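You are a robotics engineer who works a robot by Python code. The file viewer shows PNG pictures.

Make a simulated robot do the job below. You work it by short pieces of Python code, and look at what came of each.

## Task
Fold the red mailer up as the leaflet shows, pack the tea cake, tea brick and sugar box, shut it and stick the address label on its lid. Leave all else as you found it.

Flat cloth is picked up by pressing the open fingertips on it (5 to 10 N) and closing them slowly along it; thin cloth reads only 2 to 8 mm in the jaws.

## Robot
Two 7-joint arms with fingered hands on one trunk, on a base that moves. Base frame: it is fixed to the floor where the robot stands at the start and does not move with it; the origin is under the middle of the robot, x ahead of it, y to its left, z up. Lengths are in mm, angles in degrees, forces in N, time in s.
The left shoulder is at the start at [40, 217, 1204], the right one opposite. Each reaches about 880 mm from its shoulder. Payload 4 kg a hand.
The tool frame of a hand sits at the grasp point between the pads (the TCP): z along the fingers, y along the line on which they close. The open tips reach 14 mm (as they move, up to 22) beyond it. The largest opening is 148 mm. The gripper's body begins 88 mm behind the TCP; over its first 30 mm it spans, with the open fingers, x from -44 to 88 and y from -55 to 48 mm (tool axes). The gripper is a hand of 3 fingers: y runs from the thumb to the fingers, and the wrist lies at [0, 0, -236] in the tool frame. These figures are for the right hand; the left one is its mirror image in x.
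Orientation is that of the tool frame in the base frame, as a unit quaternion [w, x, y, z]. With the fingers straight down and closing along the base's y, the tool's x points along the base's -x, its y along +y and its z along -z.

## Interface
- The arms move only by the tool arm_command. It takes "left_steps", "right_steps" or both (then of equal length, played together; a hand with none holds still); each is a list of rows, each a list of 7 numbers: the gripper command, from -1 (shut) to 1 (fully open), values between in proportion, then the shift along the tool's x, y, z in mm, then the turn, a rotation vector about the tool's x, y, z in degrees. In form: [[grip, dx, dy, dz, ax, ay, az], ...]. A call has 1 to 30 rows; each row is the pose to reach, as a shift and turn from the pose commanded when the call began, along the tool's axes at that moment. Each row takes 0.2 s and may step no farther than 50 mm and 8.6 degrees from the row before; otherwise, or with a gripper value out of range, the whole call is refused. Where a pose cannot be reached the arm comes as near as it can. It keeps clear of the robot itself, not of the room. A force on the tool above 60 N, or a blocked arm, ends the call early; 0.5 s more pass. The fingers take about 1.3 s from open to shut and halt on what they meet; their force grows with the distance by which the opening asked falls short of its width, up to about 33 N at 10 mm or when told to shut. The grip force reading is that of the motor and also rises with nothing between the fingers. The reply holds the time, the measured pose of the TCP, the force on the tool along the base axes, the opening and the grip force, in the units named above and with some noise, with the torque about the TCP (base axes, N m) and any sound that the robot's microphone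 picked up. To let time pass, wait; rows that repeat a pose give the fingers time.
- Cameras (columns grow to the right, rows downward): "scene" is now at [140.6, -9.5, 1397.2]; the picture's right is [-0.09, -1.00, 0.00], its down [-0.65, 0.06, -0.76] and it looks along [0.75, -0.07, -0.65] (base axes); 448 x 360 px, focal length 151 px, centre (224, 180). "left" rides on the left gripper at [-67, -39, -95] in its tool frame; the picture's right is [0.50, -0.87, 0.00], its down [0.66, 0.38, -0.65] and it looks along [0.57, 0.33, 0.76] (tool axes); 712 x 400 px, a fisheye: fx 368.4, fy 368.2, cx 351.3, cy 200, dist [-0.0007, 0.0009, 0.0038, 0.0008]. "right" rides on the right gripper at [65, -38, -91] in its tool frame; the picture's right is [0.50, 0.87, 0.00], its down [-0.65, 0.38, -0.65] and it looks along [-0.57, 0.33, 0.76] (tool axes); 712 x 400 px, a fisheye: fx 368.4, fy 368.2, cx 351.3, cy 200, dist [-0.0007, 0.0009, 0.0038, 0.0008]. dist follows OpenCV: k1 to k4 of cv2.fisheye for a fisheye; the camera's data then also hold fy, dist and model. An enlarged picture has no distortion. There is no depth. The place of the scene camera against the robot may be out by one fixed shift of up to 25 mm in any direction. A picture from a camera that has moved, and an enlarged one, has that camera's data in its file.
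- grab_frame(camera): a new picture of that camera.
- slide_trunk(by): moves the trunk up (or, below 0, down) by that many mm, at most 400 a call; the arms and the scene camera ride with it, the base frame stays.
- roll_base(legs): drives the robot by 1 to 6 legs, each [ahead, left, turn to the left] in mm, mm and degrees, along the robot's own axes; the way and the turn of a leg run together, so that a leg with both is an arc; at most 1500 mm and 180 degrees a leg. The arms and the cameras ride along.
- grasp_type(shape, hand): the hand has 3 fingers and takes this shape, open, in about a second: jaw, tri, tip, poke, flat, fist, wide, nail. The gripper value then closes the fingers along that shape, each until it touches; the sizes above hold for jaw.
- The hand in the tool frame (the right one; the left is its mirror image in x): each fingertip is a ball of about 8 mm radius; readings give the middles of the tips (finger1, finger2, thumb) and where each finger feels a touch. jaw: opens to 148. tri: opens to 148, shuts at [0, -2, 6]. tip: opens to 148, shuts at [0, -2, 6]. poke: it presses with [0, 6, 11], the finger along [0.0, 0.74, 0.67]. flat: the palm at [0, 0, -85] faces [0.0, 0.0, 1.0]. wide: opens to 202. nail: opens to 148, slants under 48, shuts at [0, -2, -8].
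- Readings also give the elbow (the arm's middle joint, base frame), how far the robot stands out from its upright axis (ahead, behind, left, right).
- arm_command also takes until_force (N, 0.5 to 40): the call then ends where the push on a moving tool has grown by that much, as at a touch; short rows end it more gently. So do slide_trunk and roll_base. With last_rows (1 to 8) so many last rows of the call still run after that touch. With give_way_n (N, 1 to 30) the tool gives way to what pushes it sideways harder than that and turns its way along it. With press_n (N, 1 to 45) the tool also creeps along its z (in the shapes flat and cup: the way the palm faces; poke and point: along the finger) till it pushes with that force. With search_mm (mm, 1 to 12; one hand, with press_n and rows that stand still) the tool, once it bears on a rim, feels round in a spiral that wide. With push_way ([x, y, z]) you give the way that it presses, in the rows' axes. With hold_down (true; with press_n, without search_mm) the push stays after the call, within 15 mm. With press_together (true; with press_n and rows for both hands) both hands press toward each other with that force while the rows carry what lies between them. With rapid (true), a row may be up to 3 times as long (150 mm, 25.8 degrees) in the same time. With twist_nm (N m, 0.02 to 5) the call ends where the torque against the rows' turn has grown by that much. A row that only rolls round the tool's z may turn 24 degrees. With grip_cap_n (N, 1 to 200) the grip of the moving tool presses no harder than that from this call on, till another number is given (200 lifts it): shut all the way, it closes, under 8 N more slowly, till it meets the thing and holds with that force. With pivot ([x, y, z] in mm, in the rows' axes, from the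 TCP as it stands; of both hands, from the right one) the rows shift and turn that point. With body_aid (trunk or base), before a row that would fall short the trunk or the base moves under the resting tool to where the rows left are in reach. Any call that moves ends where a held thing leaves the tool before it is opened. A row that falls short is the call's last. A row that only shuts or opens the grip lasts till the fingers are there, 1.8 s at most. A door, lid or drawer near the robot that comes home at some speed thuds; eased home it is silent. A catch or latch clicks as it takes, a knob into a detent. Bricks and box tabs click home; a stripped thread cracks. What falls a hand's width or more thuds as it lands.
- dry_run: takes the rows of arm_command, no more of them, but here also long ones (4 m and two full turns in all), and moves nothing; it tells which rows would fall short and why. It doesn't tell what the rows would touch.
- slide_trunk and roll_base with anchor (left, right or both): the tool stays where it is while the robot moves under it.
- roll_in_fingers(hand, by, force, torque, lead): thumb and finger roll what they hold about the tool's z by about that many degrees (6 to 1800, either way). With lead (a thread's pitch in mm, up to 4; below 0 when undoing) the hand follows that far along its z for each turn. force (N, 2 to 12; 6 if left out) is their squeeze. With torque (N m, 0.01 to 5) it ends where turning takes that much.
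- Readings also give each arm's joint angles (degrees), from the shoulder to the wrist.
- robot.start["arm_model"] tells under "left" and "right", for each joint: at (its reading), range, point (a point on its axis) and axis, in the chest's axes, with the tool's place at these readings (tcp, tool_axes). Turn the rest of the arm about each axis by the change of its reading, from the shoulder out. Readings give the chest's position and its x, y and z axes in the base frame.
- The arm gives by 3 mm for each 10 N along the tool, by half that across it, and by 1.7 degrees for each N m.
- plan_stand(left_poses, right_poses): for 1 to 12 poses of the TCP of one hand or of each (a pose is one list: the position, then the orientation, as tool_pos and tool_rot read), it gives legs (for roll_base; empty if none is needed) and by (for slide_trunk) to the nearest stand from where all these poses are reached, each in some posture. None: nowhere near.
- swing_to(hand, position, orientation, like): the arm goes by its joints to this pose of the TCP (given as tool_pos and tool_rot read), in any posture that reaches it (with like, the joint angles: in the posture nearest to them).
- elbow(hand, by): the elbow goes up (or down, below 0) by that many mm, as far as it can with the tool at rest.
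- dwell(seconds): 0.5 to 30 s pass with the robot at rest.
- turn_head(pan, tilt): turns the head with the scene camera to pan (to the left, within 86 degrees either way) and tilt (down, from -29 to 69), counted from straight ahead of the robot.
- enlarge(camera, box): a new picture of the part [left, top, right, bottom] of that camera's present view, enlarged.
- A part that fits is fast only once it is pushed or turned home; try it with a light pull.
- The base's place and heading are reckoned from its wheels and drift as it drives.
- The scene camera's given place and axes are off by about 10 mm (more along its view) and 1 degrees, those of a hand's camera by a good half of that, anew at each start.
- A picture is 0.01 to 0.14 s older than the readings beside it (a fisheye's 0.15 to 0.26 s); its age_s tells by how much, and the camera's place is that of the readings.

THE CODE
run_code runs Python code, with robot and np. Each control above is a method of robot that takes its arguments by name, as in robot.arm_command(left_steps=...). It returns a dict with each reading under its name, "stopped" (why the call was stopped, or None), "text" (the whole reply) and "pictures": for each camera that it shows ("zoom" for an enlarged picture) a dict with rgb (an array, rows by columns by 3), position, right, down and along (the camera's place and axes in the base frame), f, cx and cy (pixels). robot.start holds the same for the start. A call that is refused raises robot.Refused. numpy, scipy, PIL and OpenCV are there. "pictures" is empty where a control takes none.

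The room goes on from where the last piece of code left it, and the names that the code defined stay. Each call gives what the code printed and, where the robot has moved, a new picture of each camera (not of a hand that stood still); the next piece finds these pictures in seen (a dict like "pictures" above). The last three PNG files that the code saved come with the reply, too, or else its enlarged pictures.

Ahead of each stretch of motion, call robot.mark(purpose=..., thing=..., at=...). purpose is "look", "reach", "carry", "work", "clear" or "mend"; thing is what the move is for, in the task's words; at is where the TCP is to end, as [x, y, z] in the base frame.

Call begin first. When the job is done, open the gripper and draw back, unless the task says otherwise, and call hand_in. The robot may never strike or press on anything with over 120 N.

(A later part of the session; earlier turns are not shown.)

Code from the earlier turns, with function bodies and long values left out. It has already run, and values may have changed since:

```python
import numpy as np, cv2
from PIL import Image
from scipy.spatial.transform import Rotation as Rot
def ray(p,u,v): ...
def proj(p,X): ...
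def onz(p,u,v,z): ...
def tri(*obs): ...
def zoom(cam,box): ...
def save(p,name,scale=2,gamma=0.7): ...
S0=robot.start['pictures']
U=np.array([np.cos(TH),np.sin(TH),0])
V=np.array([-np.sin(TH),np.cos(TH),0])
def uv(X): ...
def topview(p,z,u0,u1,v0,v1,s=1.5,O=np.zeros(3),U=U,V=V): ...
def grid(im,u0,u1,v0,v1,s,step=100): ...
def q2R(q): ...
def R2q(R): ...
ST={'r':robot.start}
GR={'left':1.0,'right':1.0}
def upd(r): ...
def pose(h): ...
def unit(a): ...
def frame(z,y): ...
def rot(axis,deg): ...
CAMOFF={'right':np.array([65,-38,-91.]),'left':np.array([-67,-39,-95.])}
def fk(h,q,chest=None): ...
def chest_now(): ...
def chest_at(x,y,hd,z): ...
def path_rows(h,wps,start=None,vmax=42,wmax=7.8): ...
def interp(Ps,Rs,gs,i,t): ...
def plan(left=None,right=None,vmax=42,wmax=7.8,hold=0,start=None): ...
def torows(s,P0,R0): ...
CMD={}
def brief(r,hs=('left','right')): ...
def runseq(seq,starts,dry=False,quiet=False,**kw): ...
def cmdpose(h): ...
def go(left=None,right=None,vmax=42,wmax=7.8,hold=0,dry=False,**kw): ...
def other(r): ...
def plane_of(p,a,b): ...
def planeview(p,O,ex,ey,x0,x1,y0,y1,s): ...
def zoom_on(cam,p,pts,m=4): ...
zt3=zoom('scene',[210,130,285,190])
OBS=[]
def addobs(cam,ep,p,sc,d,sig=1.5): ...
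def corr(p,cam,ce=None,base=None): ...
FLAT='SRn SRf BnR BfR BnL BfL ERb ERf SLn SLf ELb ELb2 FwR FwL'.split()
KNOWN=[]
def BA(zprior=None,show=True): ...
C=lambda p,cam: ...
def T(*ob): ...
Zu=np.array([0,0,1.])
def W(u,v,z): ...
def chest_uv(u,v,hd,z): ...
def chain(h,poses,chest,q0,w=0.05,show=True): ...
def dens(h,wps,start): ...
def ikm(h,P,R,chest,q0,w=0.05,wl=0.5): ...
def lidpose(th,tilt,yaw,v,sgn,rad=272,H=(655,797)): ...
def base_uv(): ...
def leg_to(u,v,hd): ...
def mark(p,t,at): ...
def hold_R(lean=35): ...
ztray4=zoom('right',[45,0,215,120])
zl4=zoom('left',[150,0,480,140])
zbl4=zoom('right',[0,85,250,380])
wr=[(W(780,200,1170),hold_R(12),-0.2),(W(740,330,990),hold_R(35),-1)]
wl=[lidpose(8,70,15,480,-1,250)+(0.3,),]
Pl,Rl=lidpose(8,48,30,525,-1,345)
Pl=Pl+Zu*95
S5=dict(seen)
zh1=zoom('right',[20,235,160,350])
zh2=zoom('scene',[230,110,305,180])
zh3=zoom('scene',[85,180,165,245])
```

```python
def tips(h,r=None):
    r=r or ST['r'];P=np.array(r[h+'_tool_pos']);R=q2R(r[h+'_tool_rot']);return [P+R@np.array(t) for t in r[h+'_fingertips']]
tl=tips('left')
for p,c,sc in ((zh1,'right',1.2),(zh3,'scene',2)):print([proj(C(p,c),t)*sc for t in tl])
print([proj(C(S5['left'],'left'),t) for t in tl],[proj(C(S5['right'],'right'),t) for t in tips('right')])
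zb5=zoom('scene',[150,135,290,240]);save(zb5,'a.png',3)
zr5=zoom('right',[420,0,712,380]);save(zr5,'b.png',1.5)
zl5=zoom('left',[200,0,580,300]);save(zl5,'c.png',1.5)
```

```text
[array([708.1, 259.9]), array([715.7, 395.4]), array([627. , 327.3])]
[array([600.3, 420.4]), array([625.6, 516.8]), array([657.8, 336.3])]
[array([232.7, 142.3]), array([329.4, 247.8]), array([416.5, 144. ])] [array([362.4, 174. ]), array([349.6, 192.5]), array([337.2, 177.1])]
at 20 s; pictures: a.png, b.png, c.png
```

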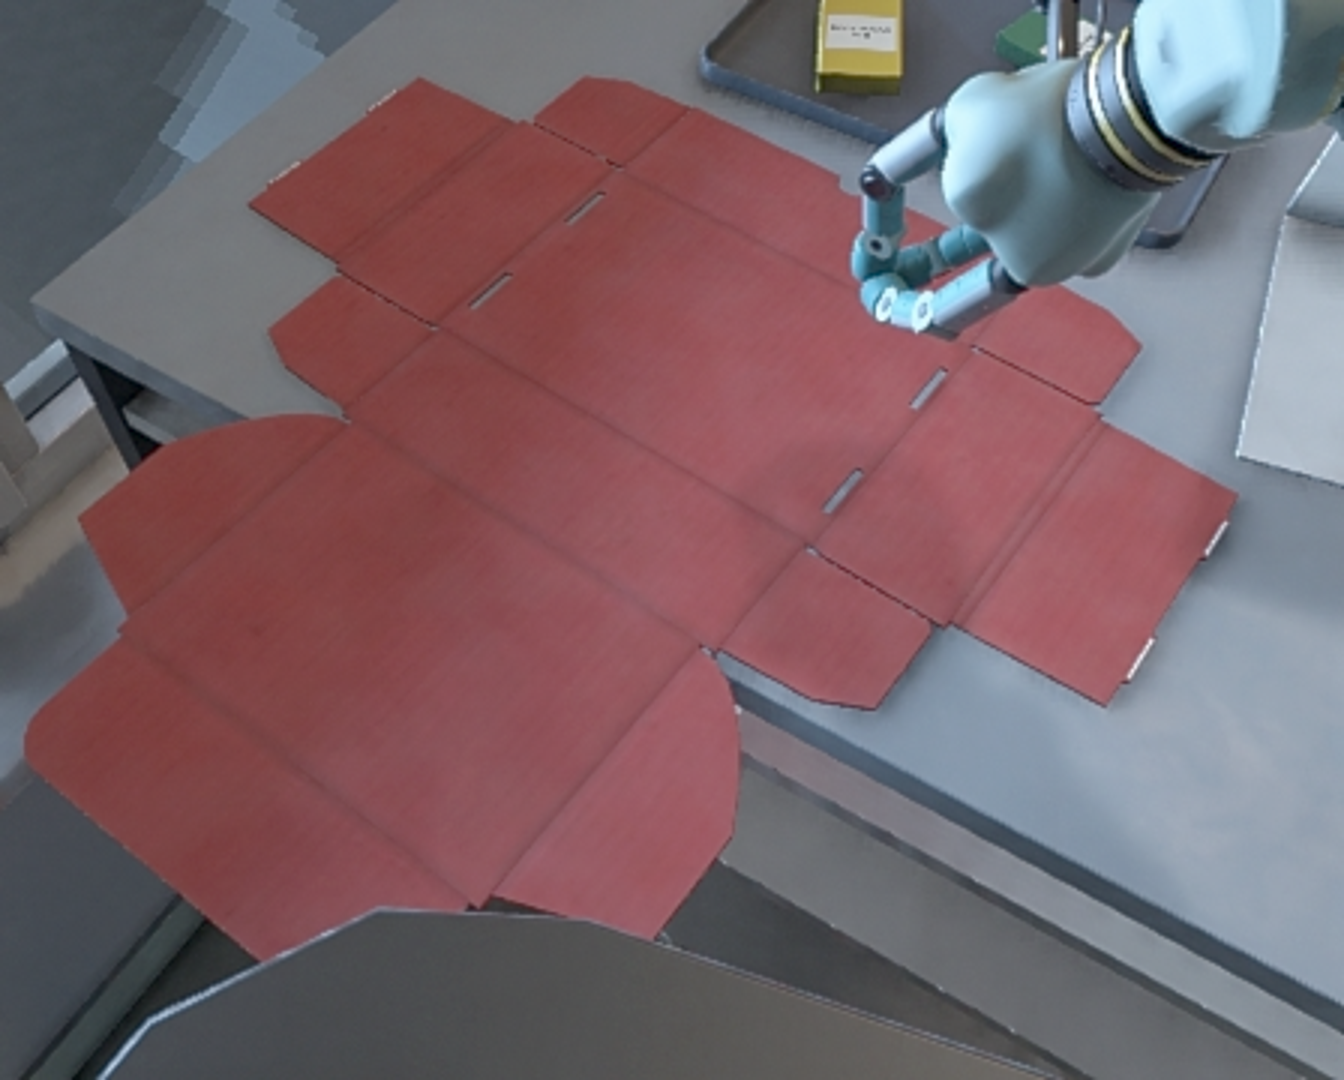

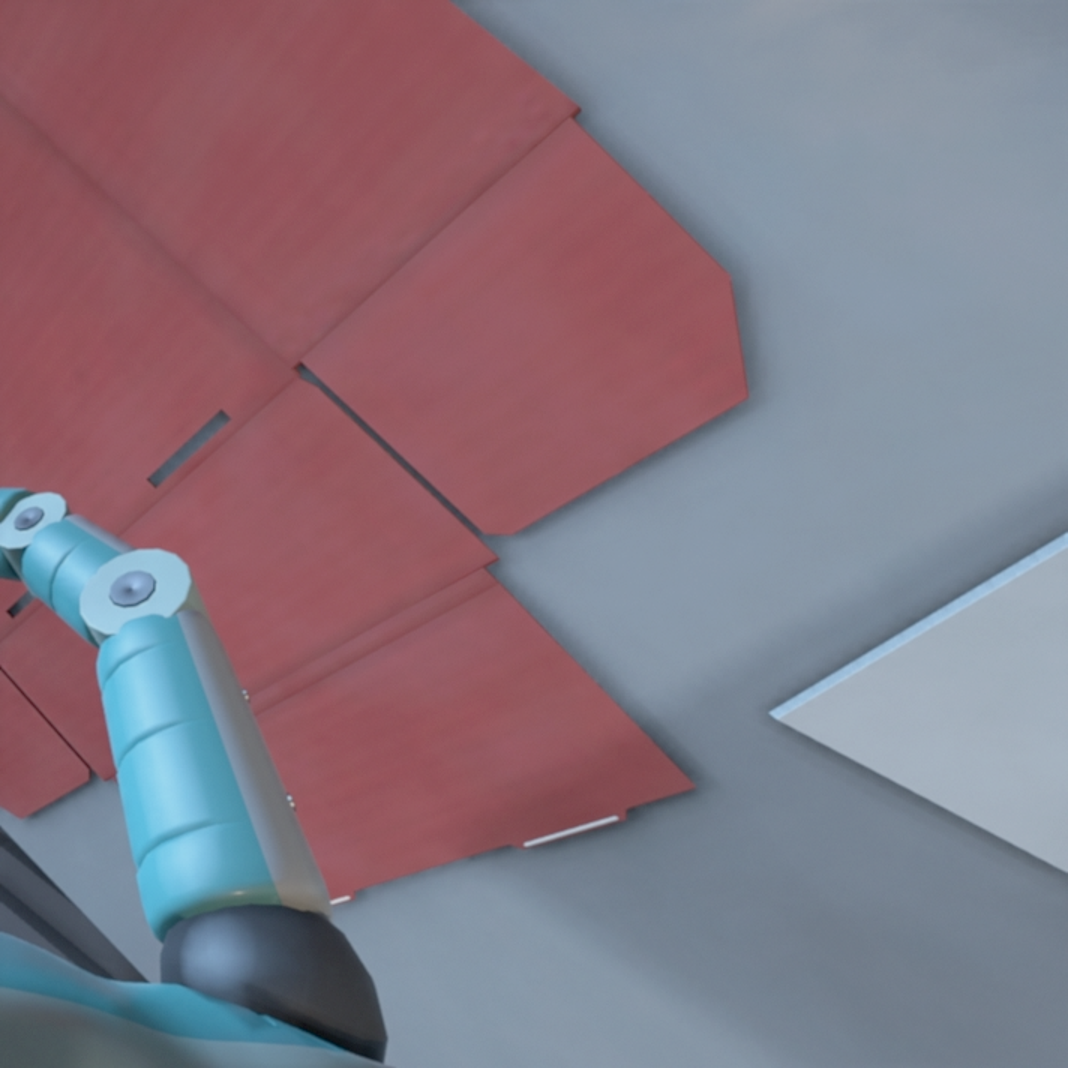

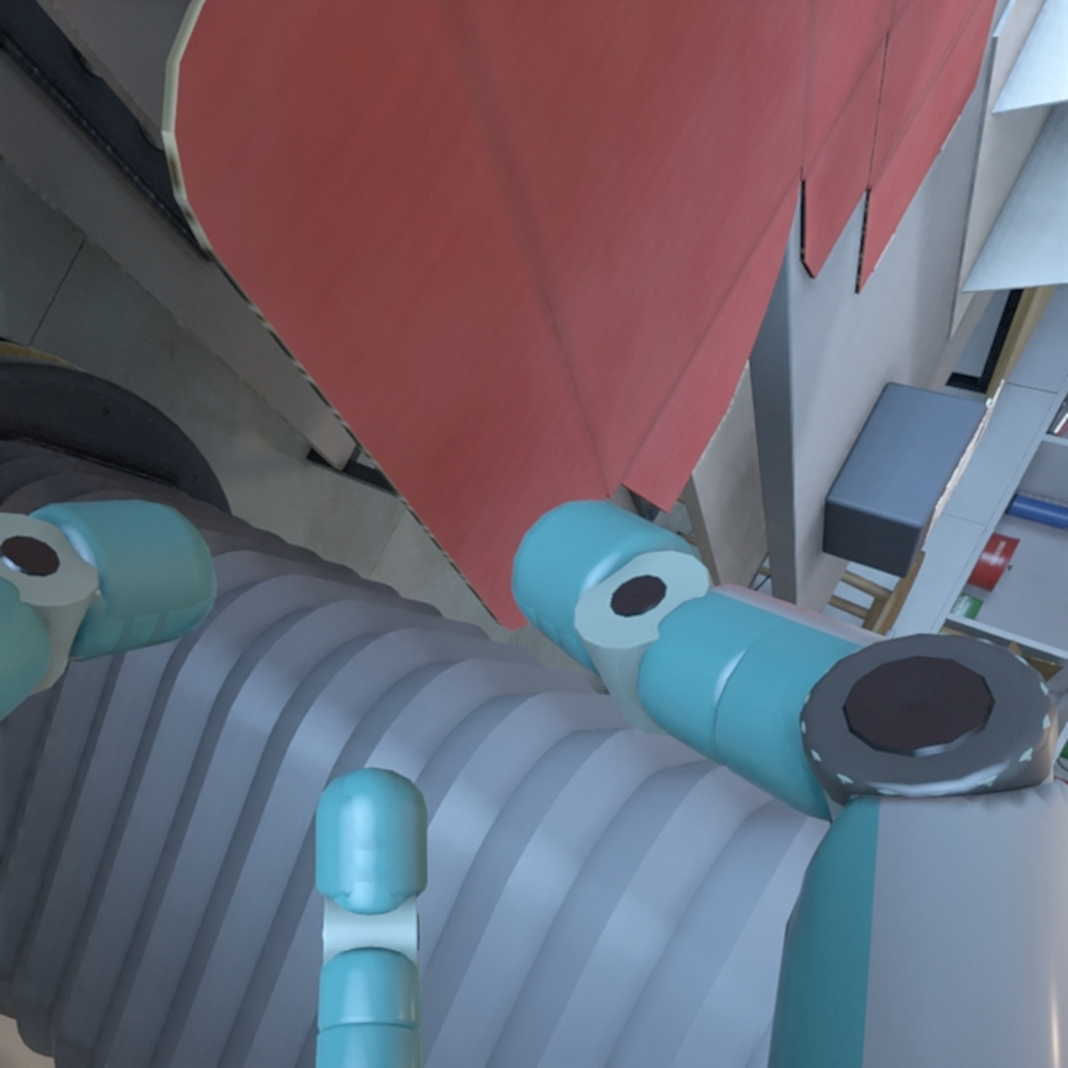

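```python
OBS[:]=[(o[0],o[1],{0:0,1:5}[o[2]])+o[3:] for o in OBS]
addobs('scene',1,zb5,3,dict(SRn=(1106,706),SRf=(1238,493),BnR=(808,547),BfR=(973,348),BnL=(438,327),BfL=(622,166),ERb=(875,709),ERf=(1141,346),SLn=(248,204),SLf=(419,77),ELb=(268,331),ELb2=(285,366),LFL=(79,518),LFR=(655,940),STl=(1239,457),FwL=(690,107),TBnl=(30,301),ELf=(584,75),ELf2=(628,81),LtL=(118,631),LtR=(480,909),LhR=(701,647),LhL=(349,421)),1)
addobs('right',1,zr5,1.5,dict(BfR=(296,366),FwR=(581,110),ERf=(748,396),SRf=(695,787),STl=(778,720),ERb=(24,818)),1.5)
addobs('left',1,zl5,1.5,dict(ERb=(816,277),SRn=(860,291),LFR=(670,510),LtR=(613,494),LBfl=(996,401)),2)
addobs('left',1,zl4,1,dict(LFL=(124,378),LFR=(692,243),LtL=(237,400),LtR=(580,325),LhL=(112,112)),1.5)
addobs('right',1,zbl4,1,dict(SLn=(126,246),SLf=(130,103),BfL=(294,145),BnL=(283,297),ELb=(207,322),ELb2=(231,343),LFL=(219,447),SRn=(661,398),TBnl=(87,343),FwL=(303,73),ELf=(222,66),FwR=(556,150)),1.2)
addobs('right',1,ztray4,1,dict(SG1=(200,278),SG2=(281,255),SG3=(263,430),SG4=(344,408),GR1=(434,198),GR2=(599,285),GR3=(405,290),GR4=(567,374),FwL=(190,498),FwR=(566,616),ELf=(67,487),ELf2=(113,480),BfL=(177,608)),1.5)
addobs('scene',5,zt3,2,dict(SG4=(320,374),GR3=(439,311),GR4=(593,413)))
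addobs('right',1,S5['right'],1,dict(BnL=(188,45),LhL=(168,106)),1.5)
KNOWN+=[('right',zh1,tl[0],712/1.2,259/1.2,3),('right',zh1,tl[1],722/1.2,409/1.2,3),('right',zh1,tl[2],628/1.2,333/1.2,3),
 ('scene',zh3,tl[0],613/2,421/2,2.5),('scene',zh3,tl[1],646/2,524/2,2.5),('scene',zh3,tl[2],678/2,330/2,2.5),
 ('left',zl5,tl[0],135/1.5,570/1.5,10),('left',zl5,tl[1],372/1.5,822/1.5,8),('left',zl5,tl[2],588/1.5,572/1.5,10)]
tr=tips('right');tr0=tips('right',robot.start)
KNOWN+=[('scene',zh2,tr[2],176/2,505/2,4),('right',S0['right'],tr0[0],551,95,7),('right',S0['right'],tr0[1],343,308,4),('right',S0['right'],tr0[2],133,95,7)]
print([proj(C(S0['right'],'right'),t) for t in tr0])
FLAT+=['ELf','ELf2','LhR','LhL']
XP,ZT=BA()
for c,p,Xk,u,v,s in KNOWN:print(c,proj(C(p,c),Xk)-[u,v])
```

```text
[array([551.3,  94.5]), array([347.3, 305.4]), array([142.3,  91.6])]
rms 0.6645897494384785 z 801.1507741918455 {'scene': [3.62, 10.38, 15.57, -0.96, -0.21, -0.54], 'right': [5.06, 0.11, -15.58, -0.02, -0.19, -0.6], 'left': [1.53, -4.78, 1.03, -0.6, 0.99, -0.24]} {0: array([-4.5, -0.3, -0.2]), 5: array([ 1.6,  3.7, -0.4]), 1: None}
BfL [928.9 337.4 801.3] [824.5 544.9 801.3]
BfR [854.1 107.4 801.2] [805.5 303.8 801.2]
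BnL [775.5 386.1 801.6] [663.9 556.5 801.6]
BnR [702.5 156.  800.9] [646.7 315.6 800.9]
ELb [745.5 473.4 801. ] [614.4 634.3 801. ]
ELb2 [725.2 452.8 801.4] [599.5 609.6 801.4]
ELf [1002.6  388.1  801. ] [884.3 611.4 801. ]
ELf2 [1006.9  358.2  800.9] [895.5 583.3 800.9]
ERb [626.2 102.2 801.2] [585.  245.5 801.2]
ERf [884.8  20.1 801.1] [855.6 226.1 801.1]
FwL [996.3 312.6 801.2] [895.8 536.5 801.2]
FwR [923.8  84.9 800.8] [878.4 298.2 800.8]
GR1 [1154.5  120.   817.4] [1094.6  386.2  817.4]
GR2 [1110.6   32.4  816.5] [1072.4  290.8  816.5]
GR3 [1108.3  145.2  816.3] [1043.8  399.9  816.3]
GR4 [1064.    57.7  815.5] [1021.1  304.5  815.5]
LBfl [ 713.4 -259.1  873.7] [754.2 -85.4 873.7]
LBfr [ 698.3 -332.5  876.4] [ 756.6 -160.3  876.4]
LBnl [ 604.9 -233.2  875.3] [642.7 -85.6 875.3]
LBnr [ 587.2 -307.   876.8] [ 642.6 -161.4  876.8]
LFL [604.9 500.1 801.4] [471.4 627.5 801.4]
LFR [497.3 162.1 801.1] [445.7 273.7 801.1]
LhL [703.1 402.4 801.3] [589.8 555.4 801.3]
LhR [631.9 187.2 801.2] [570.7 329.5 801.2]
LtL [557.7 451.8 792.4] [436.8 569.6 792.4]
LtR [487.9 234.5 800.8] [419.7 342.  800.8]
SG1 [1114.   261.4  818.6] [1022.2  514.2  818.6]
SG2 [1125.3  210.8  819.9] [1045.   467.6  819.9]
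SG3 [1032.7  242.5  817.6] [947.5 476.9 817.6]
SG4 [1045.3  192.   817. ] [971.6 430.7 817. ]
SLf [968.9 485.9 801.1] [828.7 698.7 801.1]
SLn [829.2 533.  801.3] [681.9 711.8 801.3]
SRf [799.7 -40.3 801.4] [787.  147.5 801.4]
SRn [661.6   4.  800.8] [642.4 158.4 800.8]
STl [824.6 -37.9 800.8] [810.6 155.7 800.8]
STr [ 802.9 -454.3  807.8] [ 886.8 -254.3  807.8]
TBnl [724.5 611.1 798.4] [561.9 763.3 798.4]
right [-3.   0.9]
right [ -5.3 -11.7]
right [-0.6 -4.9]
scene [1.9 0.7]
scene [-1.1 -2.7]
scene [-1.9  4.8]
left [11.4 -5.4]
left [ -0.2 -14.6]
left [-9.  -1.4]
scene [ 1.8 -0.2]
right [-6.9  1.3]
right [ 0.2 -2.2]
right [ 5.9 -0.3]
at 20 s; pictures: none, as the robot has not moved
```

```python
Bc=np.mean([XP[k] for k in ('BfL','BfR','BnL','BnR')],0);Bc[2]=ZT
Bb=unit((XP['SLf']+XP['SLn']-XP['SRf']-XP['SRn'])*[1,1,0]);Ba=np.cross(Bb,Zu)
print(Bc,np.degrees(np.arctan2(Ba[1],Ba[0])))
for k in XP:
    if k[:2] not in('GR','SG','LB','ST','TB'):print(k,np.array([(XP[k]-Bc)@Ba,(XP[k]-Bc)@Bb]),end='; ')
im=topview(C(zb5,'scene'),ZT,-400,180,-300,300,2,O=Bc,U=Ba,V=Bb);Image.fromarray(grid(im,-400,180,-300,300,2,40)).save('a.png')
for uvp in ((224,410),(231,418),(147,479),(155,487),(497,560),(484,568),(572,118),(729,273),(513,535),(485,533),(522,846),(620,820),(300,363)):
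    X=onz(C(zr5,'right'),uvp[0]/1.5,uvp[1]/1.5,ZT);print(uvp,np.array([(X-Bc)@Ba,(X-Bc)@Bb]))
for uvp in ((163,130),(212,259),(300,366),(400,497),(497,622)):
    X=onz(C(zl5,'left'),uvp[0]/1.5,uvp[1]/1.5,ZT-3);print(uvp,np.array([(X-Bc)@Ba,(X-Bc)@Bb]))
```

```text
[815.2 246.7 801.2] -17.703352751282207
BfL [ 80.7 120.9]; BfR [  79.4 -120.9]; BnL [-80.3 120.7]; BnR [ -79.8 -120.7]; ELb [-135.3  194.7]; ELb2 [-148.4  169. ]; ELf [135.5 191.6]; ELf2 [148.7 164.5]; ERb [-136.2 -195.2]; ERf [ 135.1 -194.7]; FwL [152.5 117.8]; FwR [ 152.6 -121.1]; LFL [-277.4  177.4]; LFR [-277.2 -177.3]; LhL [-154.2  114.2]; LhR [-156.6 -112.4]; LtL [-307.7  117.1]; LtR [-308.1 -111.1]; SLf [ 73.6 274.6]; SLn [-73.7 277. ]; SRf [  72.4 -278.1]; SRn [ -72.5 -277.9]; (224, 410) [  57.1 -115.9]
(231, 418) [  56.9 -119.3]
(147, 479) [  24.1 -115.3]
(155, 487) [  24.1 -119.3]
(497, 560) [  78.8 -199.4]
(484, 568) [  75.2 -199.6]
(572, 118) [ 150.6 -121. ]
(729, 273) [ 147.6 -169.5]
(513, 535) [  85.6 -195.6]
(485, 533) [  81.5 -191.3]
(522, 846) [  28.1 -280.8]
(620, 820) [  53.3 -281.5]
(300, 363) [  80.5 -121. ]
(163, 130) [-372.6   97.9]
(212, 259) [-379.1   79.6]
(300, 366) [-378.1   50.4]
(400, 497) [-377.9   -1.5]
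(497, 622) [-377.2  -89.1]
at 20 s; pictures: a.png
```

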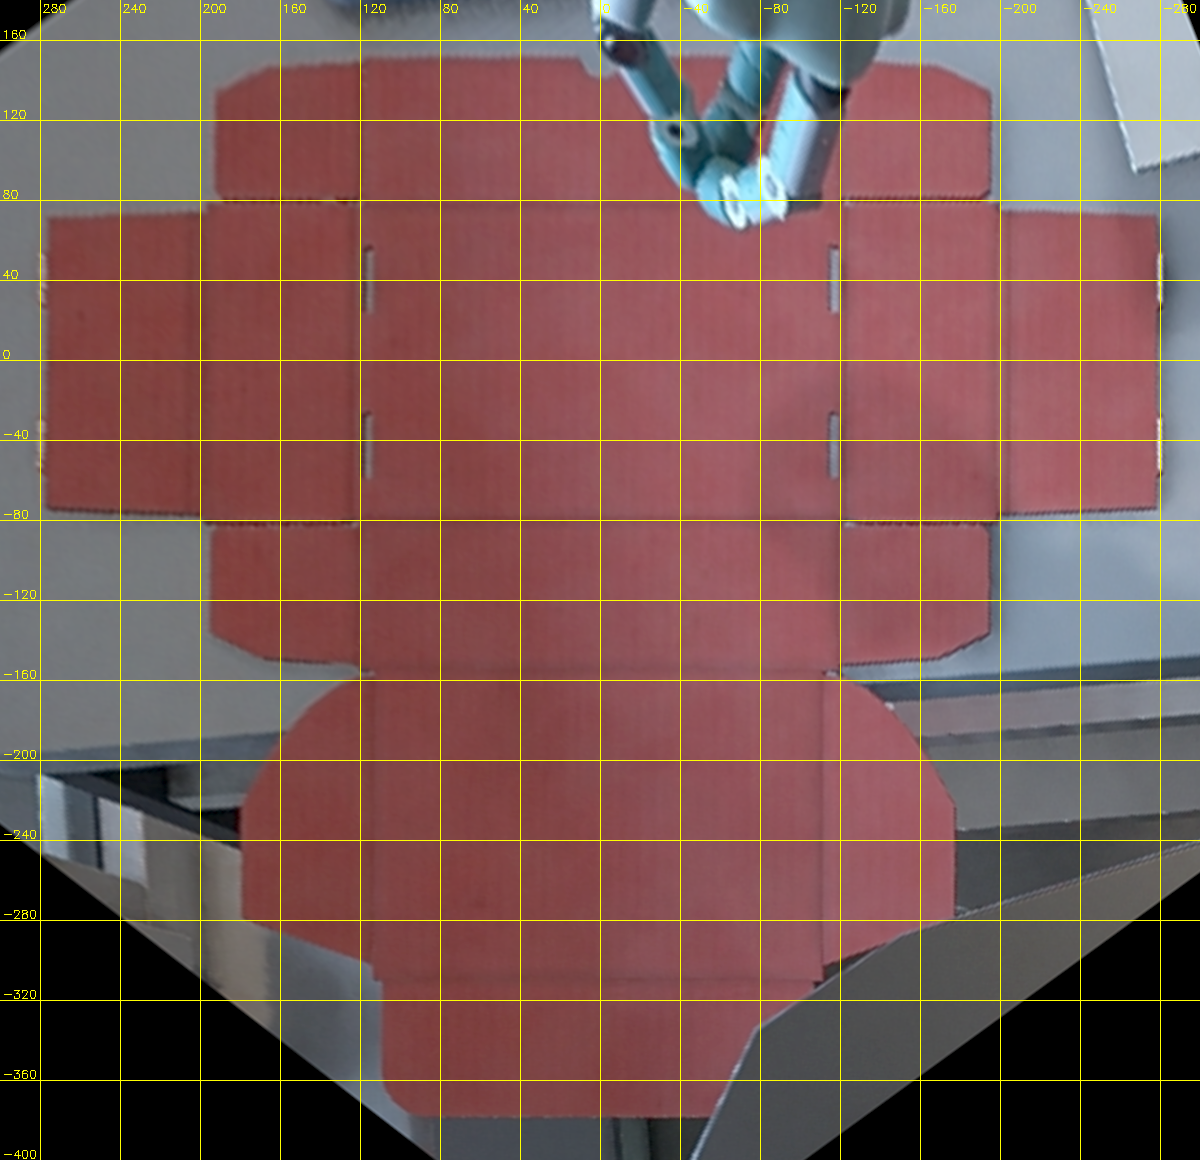

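```python
def on_finger(p,cam,h,az,uvp,off=0,r=None):
    r=r or ST['r'];P=np.array(r[h+'_tool_pos']);R=q2R(r[h+'_tool_rot'])
    o,d=ray(C(p,cam),*uvp);o=R.T@(o-P);d=R.T@d
    e=np.array([np.sin(np.radians(az)),np.cos(np.radians(az)),0]);n=np.array([e[1],-e[0],0])
    s=np.sign(o@n)*off;X=o+d*(s-o@n)/(d@n);return np.array([X@e,X[2]])
print('left w=52, finger +60',[on_finger(zh3,'scene','left',60,(u/2,v/2),o) for u,v,o in ((277,535,0),(465,585,9),(589,554,8),(646,524,0))])
print('left thumb',[on_finger(zh3,'scene','left',180,(u/2,v/2),o) for u,v,o in ((335,298,0),(528,263,9),(617,321,8),(678,330,0))])
print('left own cam',[on_finger(S5['left'],'left','left',180,(u,v),9) for u,v in ((552,205),(455,157))],[on_finger(S5['left'],'left','left',-60,(u,v),9) for u,v in ((115,207),(195,143))])
print('right closed',[on_finger(S5['right'],'right','right',180,(u,v),9) for u,v in ((226,208),(312,181))],[on_finger(S5['right'],'right','right',60,(u,v),9) for u,v in ((454,210),(392,165))])
print('right open',[on_finger(S0['right'],'right','right',180,(u,v),9,robot.start) for u,v in ((108,187),(127,108))],[on_finger(S0['right'],'right','right',60,(u,v),9,robot.start) for u,v in ((570,190),(556,108))])
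```

```text
left w=52, finger +60 [array([ 37.6, -90.4]), array([ 57.3, -44.9]), array([ 47.8, -11.8]), array([34.4,  6.9])]
left thumb [array([ 39.5, -89.6]), array([ 61.2, -45.8]), array([ 43.1, -15.7]), array([36.9,  5.7])]
left own cam [array([ 55.7, -43.5]), array([ 40.5, -17.1])] [array([ 55.3, -44.4]), array([ 46.6, -15.2])]
right closed [array([ 35.9, -38.4]), array([ 14. , -13.2])] [array([ 39.3, -40. ]), array([ 25. , -11.7])]
right open [array([ 65.3, -46.2]), array([ 76.6, -15.7])] [array([ 67.3, -46.7]), array([ 78.2, -15.9])]
at 20 s; pictures: none, as the robot has not moved
```

```python
DA,DB=78,122.5
# panels: name:(parent,hinge point(a,b),outward dir,polygon in flat coords)
def mir(poly,sa=1,sb=1):return [(a*sa,b*sb) for a,b in poly]
ear=[(81,120.5),(81,191),(85,195),(135.5,195),(148,168),(150.5,120.5)]
PAN={'base':(None,None,None,[(-78,-122.5),(78,-122.5),(78,122.5),(-78,122.5)]),
 'front':('base',(78,0),(1,0),[(78,-121),(152.3,-121),(152.3,121),(78,121)]),
 'back':('base',(-78,0),(-1,0),[(-78,-121),(-155,-121),(-155,121),(-78,121)]),
 'lid':('back',(-155,0),(-1,0),[(-155,-113),(-310,-113),(-310,113),(-155,113)]),
 'tuck':('lid',(-310,0),(-1,0),[(-310,-109),(-360,-109),(-373,-103),(-378,-91),(-378,91),(-373,103),(-360,109),(-310,109)])}
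for s,n in ((1,'P'),(-1,'M')):
    PAN['fear'+n]=('front',(0,s*120.5),(0,s),mir(ear,1,s));PAN['bear'+n]=('back',(0,s*120.5),(0,s),mir(ear,-1,s))
    PAN['side'+n]=('base',(0,s*122.5),(0,s),mir([(-79,122.5),(79,122.5),(79,198.5),(-79,198.5)],1,s))
    PAN['spine'+n]=('side'+n,(0,s*198.5),(0,s),mir([(-75.5,198.5),(75.5,198.5),(75.5,204),(-75.5,204)],1,s))
    PAN['inner'+n]=('spine'+n,(0,s*204),(0,s),mir([(-75.5,204),(75.5,204),(73,278),(-73,278)],1,s))
    PAN['flap'+n]=('lid',(0,s*113),(0,s),mir([(-157,113),(-163,131),(-180,153),(-203,169),(-223,178),(-277,178),(-302,113)],1,s))
BOX={'c':Bc.copy(),'R':np.stack([Ba,Bb,Zu],1)};ANG={}
def B(a,b,h=0):return BOX['c']+BOX['R']@np.array([a,b,h],float)
def Bd(a,b,h=0):return BOX['R']@np.array([a,b,h],float)
def toB(X):return BOX['R'].T@(np.array(X)-BOX['c'])
def ptf(n,ang):
    par,hp,od,_=PAN[n]
    if par is None:return np.eye(3),np.zeros(3)
    R,t=ptf(par,ang);ax=np.cross([od[0],od[1],0],[0,0,1]);Ri=Rot.from_rotvec(ax*np.radians(ang.get(n,0))).as_matrix();p=np.array([hp[0],hp[1],0.])
    return R@Ri,R@(p-Ri@p)+t
def ppt(n,a,b,ang=None,h=0,box=None):
    box=box or BOX;R,t=ptf(n,ANG if ang is None else ang);return box['c']+box['R']@(R@np.array([a,b,h],float)+t)
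def overlay(p,cam,name,ang=None,sc=2,box=None,extra=None,gamma=0.7):
    q=C(p,cam);im=(255*(p['rgb']/255.)**gamma).astype(np.uint8);im=cv2.resize(im,None,fx=sc,fy=sc,interpolation=cv2.INTER_CUBIC)
    for n,(_,_,_,poly) in PAN.items():
        P=[ppt(n,a,b,ang,0,box) for a,b in poly]
        for i in range(len(P)):
            seg=[P[i]+(P[(i+1)%len(P)]-P[i])*t for t in np.linspace(0,1,8)]
            if min((x-q['position'])@q['along'] for x in seg)<5:continue
            px=np.array([(proj(q,x)+.5)*sc-.5 for x in seg]);cv2.polylines(im,[np.round(px*8).astype(np.int32)],False,(255,255,0),1,cv2.LINE_AA,3)
    for x in extra or []:cv2.circle(im,tuple(int(v) for v in (proj(q,x)+.5)*sc),4,(0,255,0),1)
    Image.fromarray(im).save(name)
def hand_spheres(h,P,R,g):
    rho=max(5,8+74*(g+1)/2 if g>-0.98 else 5);S=[]
    I=lambda a:np.interp(rho,[5,33,58,82],a)
    J=[(38,-92),(I([38,56,64,67]),I([-39,-44,-46,-46])),(I([20,44,63,78]),I([-12,-15,-15,-16])),(rho,6)]
    for nm,az in (('f1',60),('f2',-60),('th',180)):
        e=np.array([np.sin(np.radians(az)),np.cos(np.radians(az)),0])
        for i in range(3):
            for t in np.linspace(0,1,5,endpoint=False):
                r_,z_=np.array(J[i])*(1-t)+np.array(J[i+1])*t;S.append((nm+str(i),e*r_+[0,0,z_],10 if i<2 or t==0 else 8.7))
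        S.append((nm+'tip',e*rho+[0,0,6],8));S.append(('palm',e*30+[0,0,-108],21))
    S+=[('palm',np.array([0,0,-122.]),38),('neck',np.array([0,0,-160.]),36),('neck',np.array([0,0,-195.]),40),('wrist',np.array([0,0,-240.]),55),('wrist',np.array([0,0,-280.]),55)]
    c=CAMOFF[h];S+=[('cam',c*[1.05,1.05,1]+[0,0,-10],20),('cam',c*[.75,.75,1]+[0,0,-25],14)]
    return [(n,P+R@x,r) for n,x,r in S]
def poly_dist(pts,poly):
    poly=np.array(poly,float);d=np.full(len(pts),1e9);ins=np.zeros(len(pts),bool)
    for i in range(len(poly)):
        p,q=poly[i],poly[(i+1)%len(poly)];e=q-p;t=np.clip((pts[:,:2]-p)@e/(e@e),0,1);d=np.minimum(d,np.linalg.norm(pts[:,:2]-p-t[:,None]*e,axis=1))
        if p[1]!=q[1]:ins^=((p[1]>pts[:,1])!=(q[1]>pts[:,1]))&(pts[:,0]<(q[0]-p[0])*(pts[:,1]-p[1])/(q[1]-p[1])+p[0])
    d[ins]=0;return np.hypot(d,pts[:,2]+1.2)-1.2
def clear(h,P,R,g,ang=None,lim=12,table=True):
    S=hand_spheres(h,P,R,g);X=np.array([toB(s[1]) for s in S]);rad=np.array([s[2] for s in S]);out=[]
    for n in PAN:
        Rn,t=ptf(n,ANG if ang is None else ang);L=(X-t)@Rn;d=poly_dist(L,PAN[n][3])-rad
        for part in ('f1','f2','th','palm','neck','wrist','cam'):
            idx=[i for i,s in enumerate(S) if s[0].startswith(part)];i=idx[int(np.argmin(d[idx]))]
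            if d[i]<lim:out.append(f"{n}{'+' if L[i,2]>-1.2 else '-'}:{S[i][0]}={d[i]:.0f}")
    if table:
        dd=[(np.hypot(max(0,563-s[1]@U),max(0,s[1][2]-(ZT-2.5),ZT-35-s[1][2]))-s[2],s[0]) for s in S];m=min(dd)
        if m[0]<lim:out.append(f'TABLE:{m[1]}={m[0]:.0f}')
    return out
def handR(az,tilt,thumb='up',roll=0):
    """z points at azimuth az (box axes, from +a toward +b), tilt below horizontal"""
    a=np.radians(az);t=np.radians(tilt);z=Bd(np.cos(a)*np.cos(t),np.sin(a)*np.cos(t),-np.sin(t));n=Bd(np.cos(a)*np.sin(t),np.sin(a)*np.sin(t),np.cos(t))
    return frame(z,-n if thumb=='up' else n)@rot([0,0,1],roll+1e-9)
Rh=handR(90,48);Ph=B(25,-90,15.3)
for th in (90,110,120):print(th,clear('right',Ph,Rh,-1,{'back':th,'lid':8}))
def arcL(th,rad,off,b):
    t=np.radians(th);return B(-78-rad*np.cos(t)+off*np.sin(t),b,rad*np.sin(t)+off*np.cos(t))
print()
for az,tl_,rad,off in ((-35,38,330,0),(-35,38,300,0),(-35,38,280,0),(-35,38,270,0),(-35,38,270,8),(-35,30,270,0)):print(az,tl_,rad,off,clear('left',arcL(0,rad,off,60),handR(az,tl_),-0.3,{}))
print(toB(pose('left')[0]),BOX['R'].T@pose('left')[1][:,2],(BOX['R'].T@pose('left')[1]).round(2).tolist())
```

```text
90 ['base+:f1tip=1', 'base+:f2tip=1', 'base+:thtip=6', 'TABLE:f1tip=4']
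110 ['base+:f1tip=1', 'base+:f2tip=1', 'base+:thtip=6', 'flapM+:neck=7', 'TABLE:f1tip=4']
120 ['base+:f1tip=1', 'base+:f2tip=1', 'base+:thtip=6', 'flapM+:palm=-11', 'flapM+:neck=-15', 'TABLE:f1tip=4']

-35 38 330 0 []
-35 38 300 0 ['tuck-:f22=-2']
-35 38 280 0 ['tuck-:f12=5', 'tuck-:f21=-6']
-35 38 270 0 ['tuck-:f12=2', 'tuck-:f21=-6']
-35 38 270 8 ['tuck-:f12=-6', 'tuck+:f22=-10']
-35 30 270 0 ['tuck-:f12=3', 'tuck-:f21=-2']
[-428.    63.1   55.6] [ 0.6 -0.5 -0.6] [[-0.27, -0.74, 0.61], [-0.89, -0.05, -0.46], [0.37, -0.67, -0.64]]
at 20 s; pictures: none, as the robot has not moved
```

```python
def lidR(tilt,yaw):
    a=np.radians(tilt);y=np.radians(yaw);z=Bd(np.cos(a),0,-np.sin(a));n=Bd(np.sin(a),0,np.cos(a))
    return frame(z*np.cos(y)-Bd(0,1,0)*np.sin(y),-n)
for tl_,rad,off in ((32,335,0),(32,310,-4),(32,295,-6),(32,280,-6),(32,272,-6),(32,272,-10),(32,272,0)):print(tl_,rad,off,clear('left',arcL(0,rad,off,50),lidR(tl_,32),-0.3,{}))
for th,tl_,yaw,b,off in ((15,35,32,50,3),(30,40,32,50,10),(50,50,28,45,14),(70,66,18,25,15),(90,80,8,5,16),(110,85,0,0,18),(120,85,0,0,18)):
    print(th,clear('left',arcL(th,272,off,b),lidR(tl_,yaw),-0.3,{'back':th},lim=20))
```

```text
32 335 0 []
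32 310 -4 []
32 295 -6 ['tuck-:f1tip=10']
32 280 -6 ['tuck-:f12=2']
32 272 -6 ['tuck-:f12=-0', 'tuck-:f20=12']
32 272 -10 ['tuck-:f12=4', 'tuck+:thtip=8']
32 272 0 ['tuck-:f12=-5', 'tuck-:f21=7']
15 ['tuck-:f12=-3', 'tuck-:f21=8']
30 ['lid-:f2tip=15', 'tuck-:f12=-6', 'tuck-:f22=-0']
50 ['lid-:f2tip=12', 'tuck-:f1tip=-7', 'tuck-:f2tip=-7']
70 ['lid+:f2tip=15', 'tuck-:f1tip=-8', 'tuck-:f22=-9']
90 ['lid+:f2tip=18', 'tuck-:f12=-9', 'tuck+:f22=-9']
110 ['lid+:f1tip=19', 'lid+:f2tip=19', 'tuck+:f12=-9', 'tuck+:f22=-9']
120 ['lid+:f1tip=18', 'lid+:f2tip=18', 'tuck-:f12=-9', 'tuck-:f22=-9']
at 20 s; pictures: none, as the robot has not moved
```

```python
mark('reach','red mailer',Ph)
r=go(right=[(Ph+Zu*40,Rh,-1),(Ph+Zu*14,Rh,-1)],left=[(arcL(0,335,-2,55),lidR(32,32),-0.3),(arcL(0,300,-7,50),lidR(32,32),-0.3)],vmax=30)
r=go(right=[(Ph-Zu*10,Rh,-1)],vmax=3,until_force=4)
print(toB(pose('right')[0]),[toB(t) for t in tips('right')])
```

```text
left pos [470.1 410.8 792.4] uv [361.2 509.2 792.4] F [-0.1 -0.5  0. ] w 51.9 gf 0.2 elb [  70.  655. 1146.] q [ -26.   79.  -38.   98.    6.   42. -151.]
right pos [812.9 154.3 831.3] uv [754.4 339.8 831.3] F [-0.1 -0.3 -0.5] w 0.0 gf 33.2 elb [ 585.  -40. 1075.] q [  63.    6.  -80.   53. -103.   49.  -51.]
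t 25.7 stopped None ["left joints allow a turn about the tool's z of: [70.0, -340.0]", "right joints allow a turn about the tool's z of: [250.0, -120.0]"]
right pos [814.4 154.7 819.1] uv [755.8 340.5 819.1] F [ 0.5 -0.5  0.7] w 0.0 gf 33.0 elb [ 585.  -36. 1068.] q [  62.    5.  -80.   51. -102.   48.  -53.]
t 27.5 stopped stopped in row 7 (right hand): the force on the tool changed by as much as was asked; the commanded pose now lies on the row's line, as far along as the tool got ["right joints allow a turn about the tool's z of: [250.0, -120.0]", "stopped in row 7 (right hand): the force on the tool changed by as much as was asked; the commanded pose now lies on the row's line, as far along as the tool got"]
[ 27.2 -87.9  17.9] [array([ 32.1, -87.5,  11.2]), array([ 22.9, -87.5,  10.9]), array([ 26.9, -81.7,  16. ])]
at 28 s; pictures: scene, right, left
```

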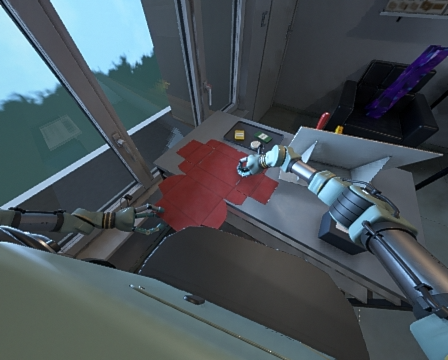

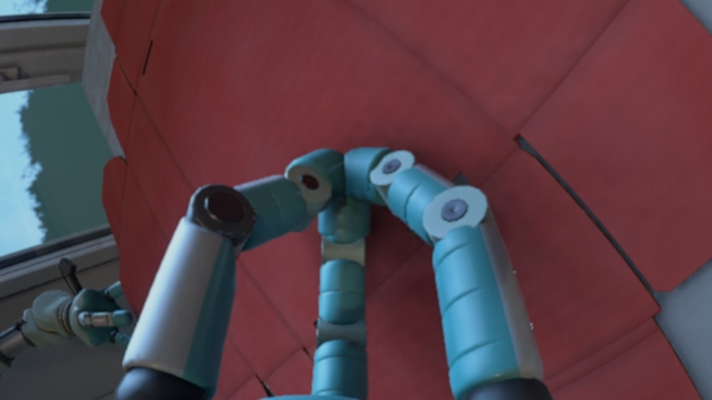

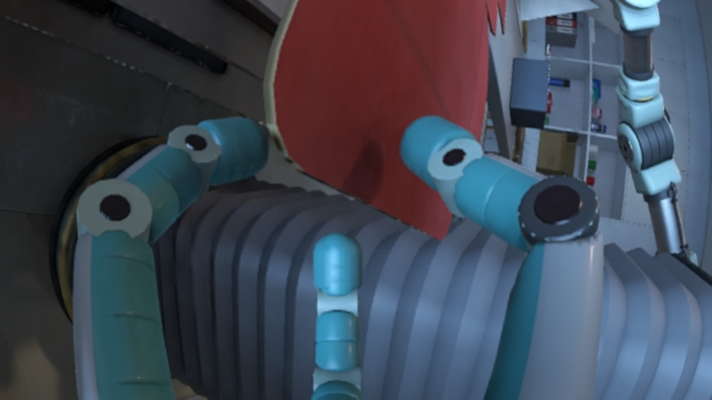

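```python
def press(h,n=10,way=None,rows=4,g=None,**kw):
    P,R=pose(h);w=R.T@(-Zu if way is None else unit(way));g=GR[h] if g is None else g
    r=upd(robot.arm_command(**{h+'_steps':[[g,0,0,0,0,0,0]]*rows},press_n=n,push_way=[float(x) for x in w],**kw));CMD.pop(h,None);GR[h]=g;brief(r,(h,));print('tips',[toB(t) for t in tips(h)]);return r
mark('work','red mailer',pose('right')[0])
r=press('right',10,hold_down=True)
wl=[(arcL(0,274,-6,50),lidR(32,32),-0.3),(arcL(15,273,0,50),lidR(35,32),-0.3),(arcL(30,273,4,50),lidR(40,32),-0.35),(arcL(45,273,5,47),lidR(47,29),-0.4)]
mark('work','red mailer',wl[-1][0])
r=go(left=wl,vmax=22,hold=2);brief(r,('right',))
```

```text
right pos [812.5 153.2 817.9] uv [754.3 338.6 817.9] F [-1.8 -3.  10.1] w 0.0 gf 33.1 elb [ 580.  -39. 1065.] q [  62.    5.  -80.   50. -102.   48.  -54.]
t 28.7 stopped None ['left_mean force: [0.07, -0.02, -0.19]', 'right_mean force: [-1.46, -1.51, 7.93]', 'right_still pressing with: 10', "right joints allow a turn about the tool's z of: [250.0, -110.0]"]
tips [array([ 31.3, -88.6,  11.2]), array([ 20.6, -89.2,  11.6]), array([ 25.5, -83.7,  14.8])]
left pos [573.1 371.2 995.9] uv [470.6 494.7 995.9] F [-0.5  0.6 -1.2] w 44.2 gf 0.0 elb [ 185.  652. 1380.] q [ -25.  120.  -23.  124.   33.   25. -126.]
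t 32.7 stopped None ['left_mean force: [-0.89, 0.82, -1.15]', 'left_touch: [[-26.2, 8.2, 6.9], [25.4, 7.0, 6.2], -]', 'right_mean force: [0.09, -1.38, 10.14]', 'right_still pressing with: 10', "left joints allow a turn about the tool's z of: [130.0, -340.0]"]
right pos [814.4 154.4 817.8] uv [755.9 340.3 817.8] F [ 0.  -0.9 10.4] w 0.0 gf 33.1 elb [ 579.  -37. 1068.] q [  62.    5.  -80.   50. -102.   48.  -54.]
t 32.7 stopped None ['left_mean force: [-0.89, 0.82, -1.15]', 'left_touch: [[-26.2, 8.2, 6.9], [25.4, 7.0, 6.2], -]', 'right_mean force: [0.09, -1.38, 10.14]', 'right_still pressing with: 10', "left joints allow a turn about the tool's z of: [130.0, -340.0]"]
at 33 s; pictures: scene, left
```

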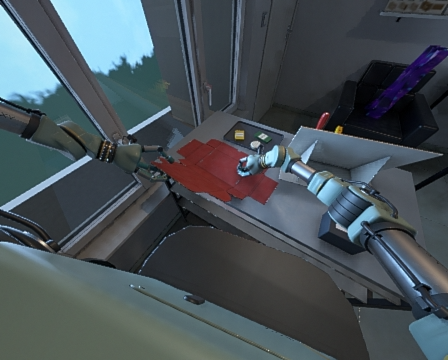

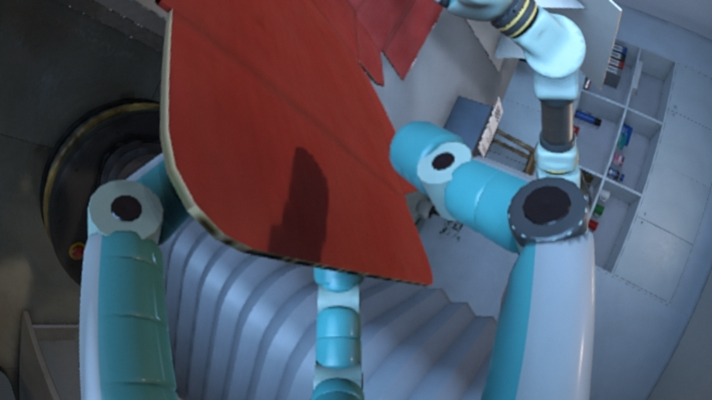

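```python
ANG={'back':45}
z=zoom('scene',[140,120,290,220]);overlay(z,'scene','a.png',sc=3)
p=robot.grab_frame(camera='right')['pictures']['right'];overlay(p,'right','b.png',sc=1.6)
wl=[(arcL(70,273,3,25),lidR(66,18),-0.55),(arcL(90,273,0,8),lidR(80,8),-0.65),(arcL(115,273,0,0),lidR(85,0),-0.65)]
go(left=wl,dry=True)
Pt=arcL(90,273,0,0);Rt=lidR(90,0)
wl2=wl+[(Pt,Rt,None)]+[(W(625,440,1090)+rot(Zu,-a)@(-80*U),rot(Zu,-a)@Rt,None) for a in (60,120,176)]
go(left=wl2,dry=True)
```

```text
9 rows; left hand would fall short: row 8, 9 (row 8: joint 1, 2 at its end (1 is at the shoulder); short by 34.0 mm and 3.0 degrees; another posture of the arm reaches the last pose; with body_aid the robot looks for a place from which the rows are in reach)
left fingertips at the last pose, as now bent (base frame): [[845.0, 264.0, 1039.0], [830.0, 214.0, 1040.0], [880.0, 226.0, 1043.0]]
36 rows; left hand would fall short: row 7, 8, 9, 27, 28, 29, 30 (row 7: joint 1, 2 at its end (1 is at the shoulder); short by 34.0 mm and 3.0 degrees; another posture of the arm reaches the last pose; with body_aid the robot looks for a place from which the rows are in reach)
left fingertips at the last pose, as now bent (base frame): [[798.0, 239.0, 1082.0], [809.0, 290.0, 1083.0], [760.0, 275.0, 1082.0]]
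at 33 s; pictures: scene, a.png, b.png
```

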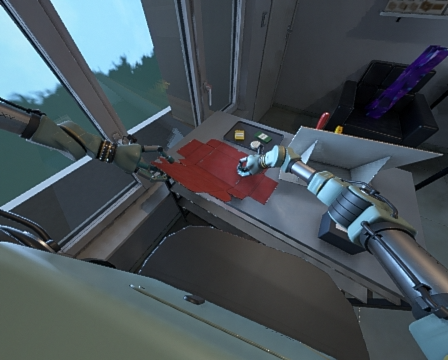

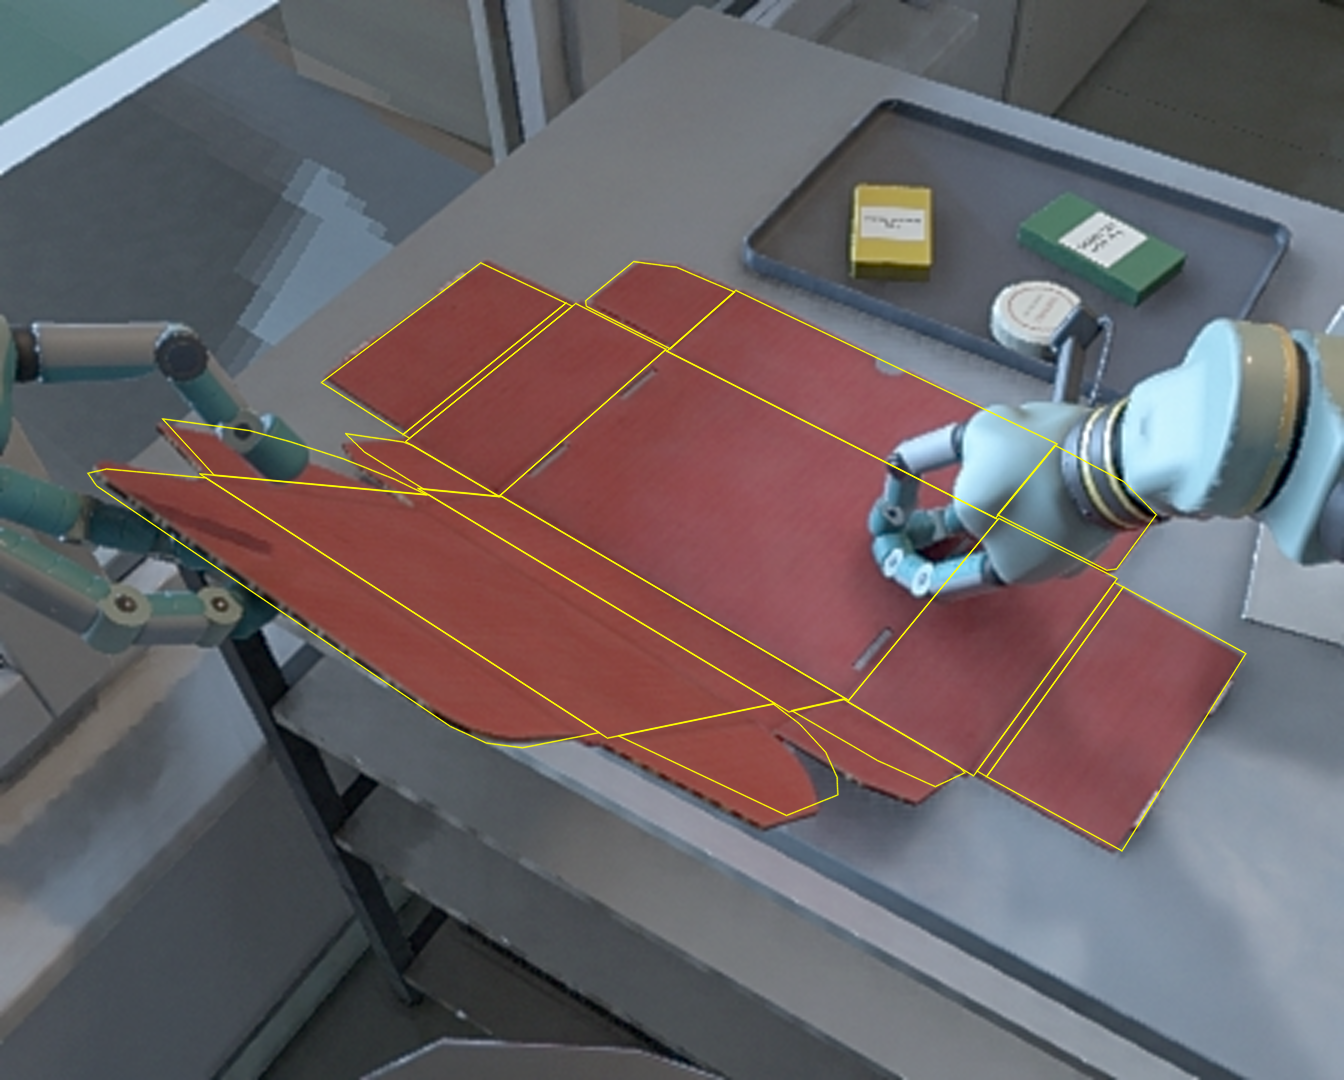

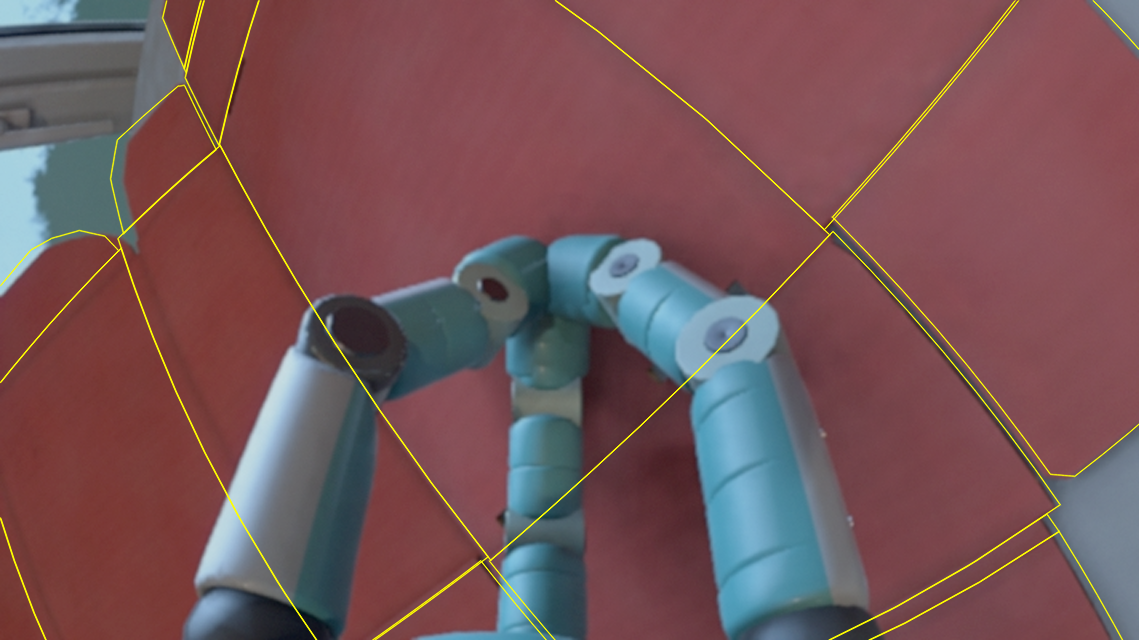

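```python
r=upd(robot.elbow(hand='left',by=-200));brief(r)
go(left=wl,dry=True);go(left=wl2,dry=True)
```

```text
left pos [574.3 372.2 996.7] uv [471.5 496.  996.7] F [-1.5  0.2 -0.6] w 44.8 gf 0.1 elb [  86.  668. 1260.] q [ 33.  96. -56. 124. -64.  32. -38.]
right pos [814.5 154.6 817.7] uv [755.9 340.5 817.7] F [ 0.3 -1.2  9.6] w 0.0 gf 33.3 elb [ 580.  -37. 1066.] q [  62.    5.  -80.   50. -102.   48.  -54.]
t 35.5 stopped None ['left_touch: [[-26.4, 7.3, 5.6], -, -]', 'left hand out of reach, approached as far as the arm can: row 1', 'right_still pressing with: 10']
9 rows; every row is in reach
left fingertips at the last pose, as now bent (base frame): [[845.0, 264.0, 1039.0], [829.0, 214.0, 1039.0], [880.0, 226.0, 1043.0]]
36 rows; left hand would fall short: row 29, 30 (row 29: joint 7 at its end (1 is at the shoulder); short by 12.0 mm and 8.0 degrees; another posture of the arm reaches the last pose; with body_aid the robot looks for a place from which the rows are in reach)
left fingertips at the last pose, as now bent (base frame): [[798.0, 239.0, 1082.0], [810.0, 290.0, 1082.0], [760.0, 275.0, 1082.0]]
at 36 s; pictures: scene
```

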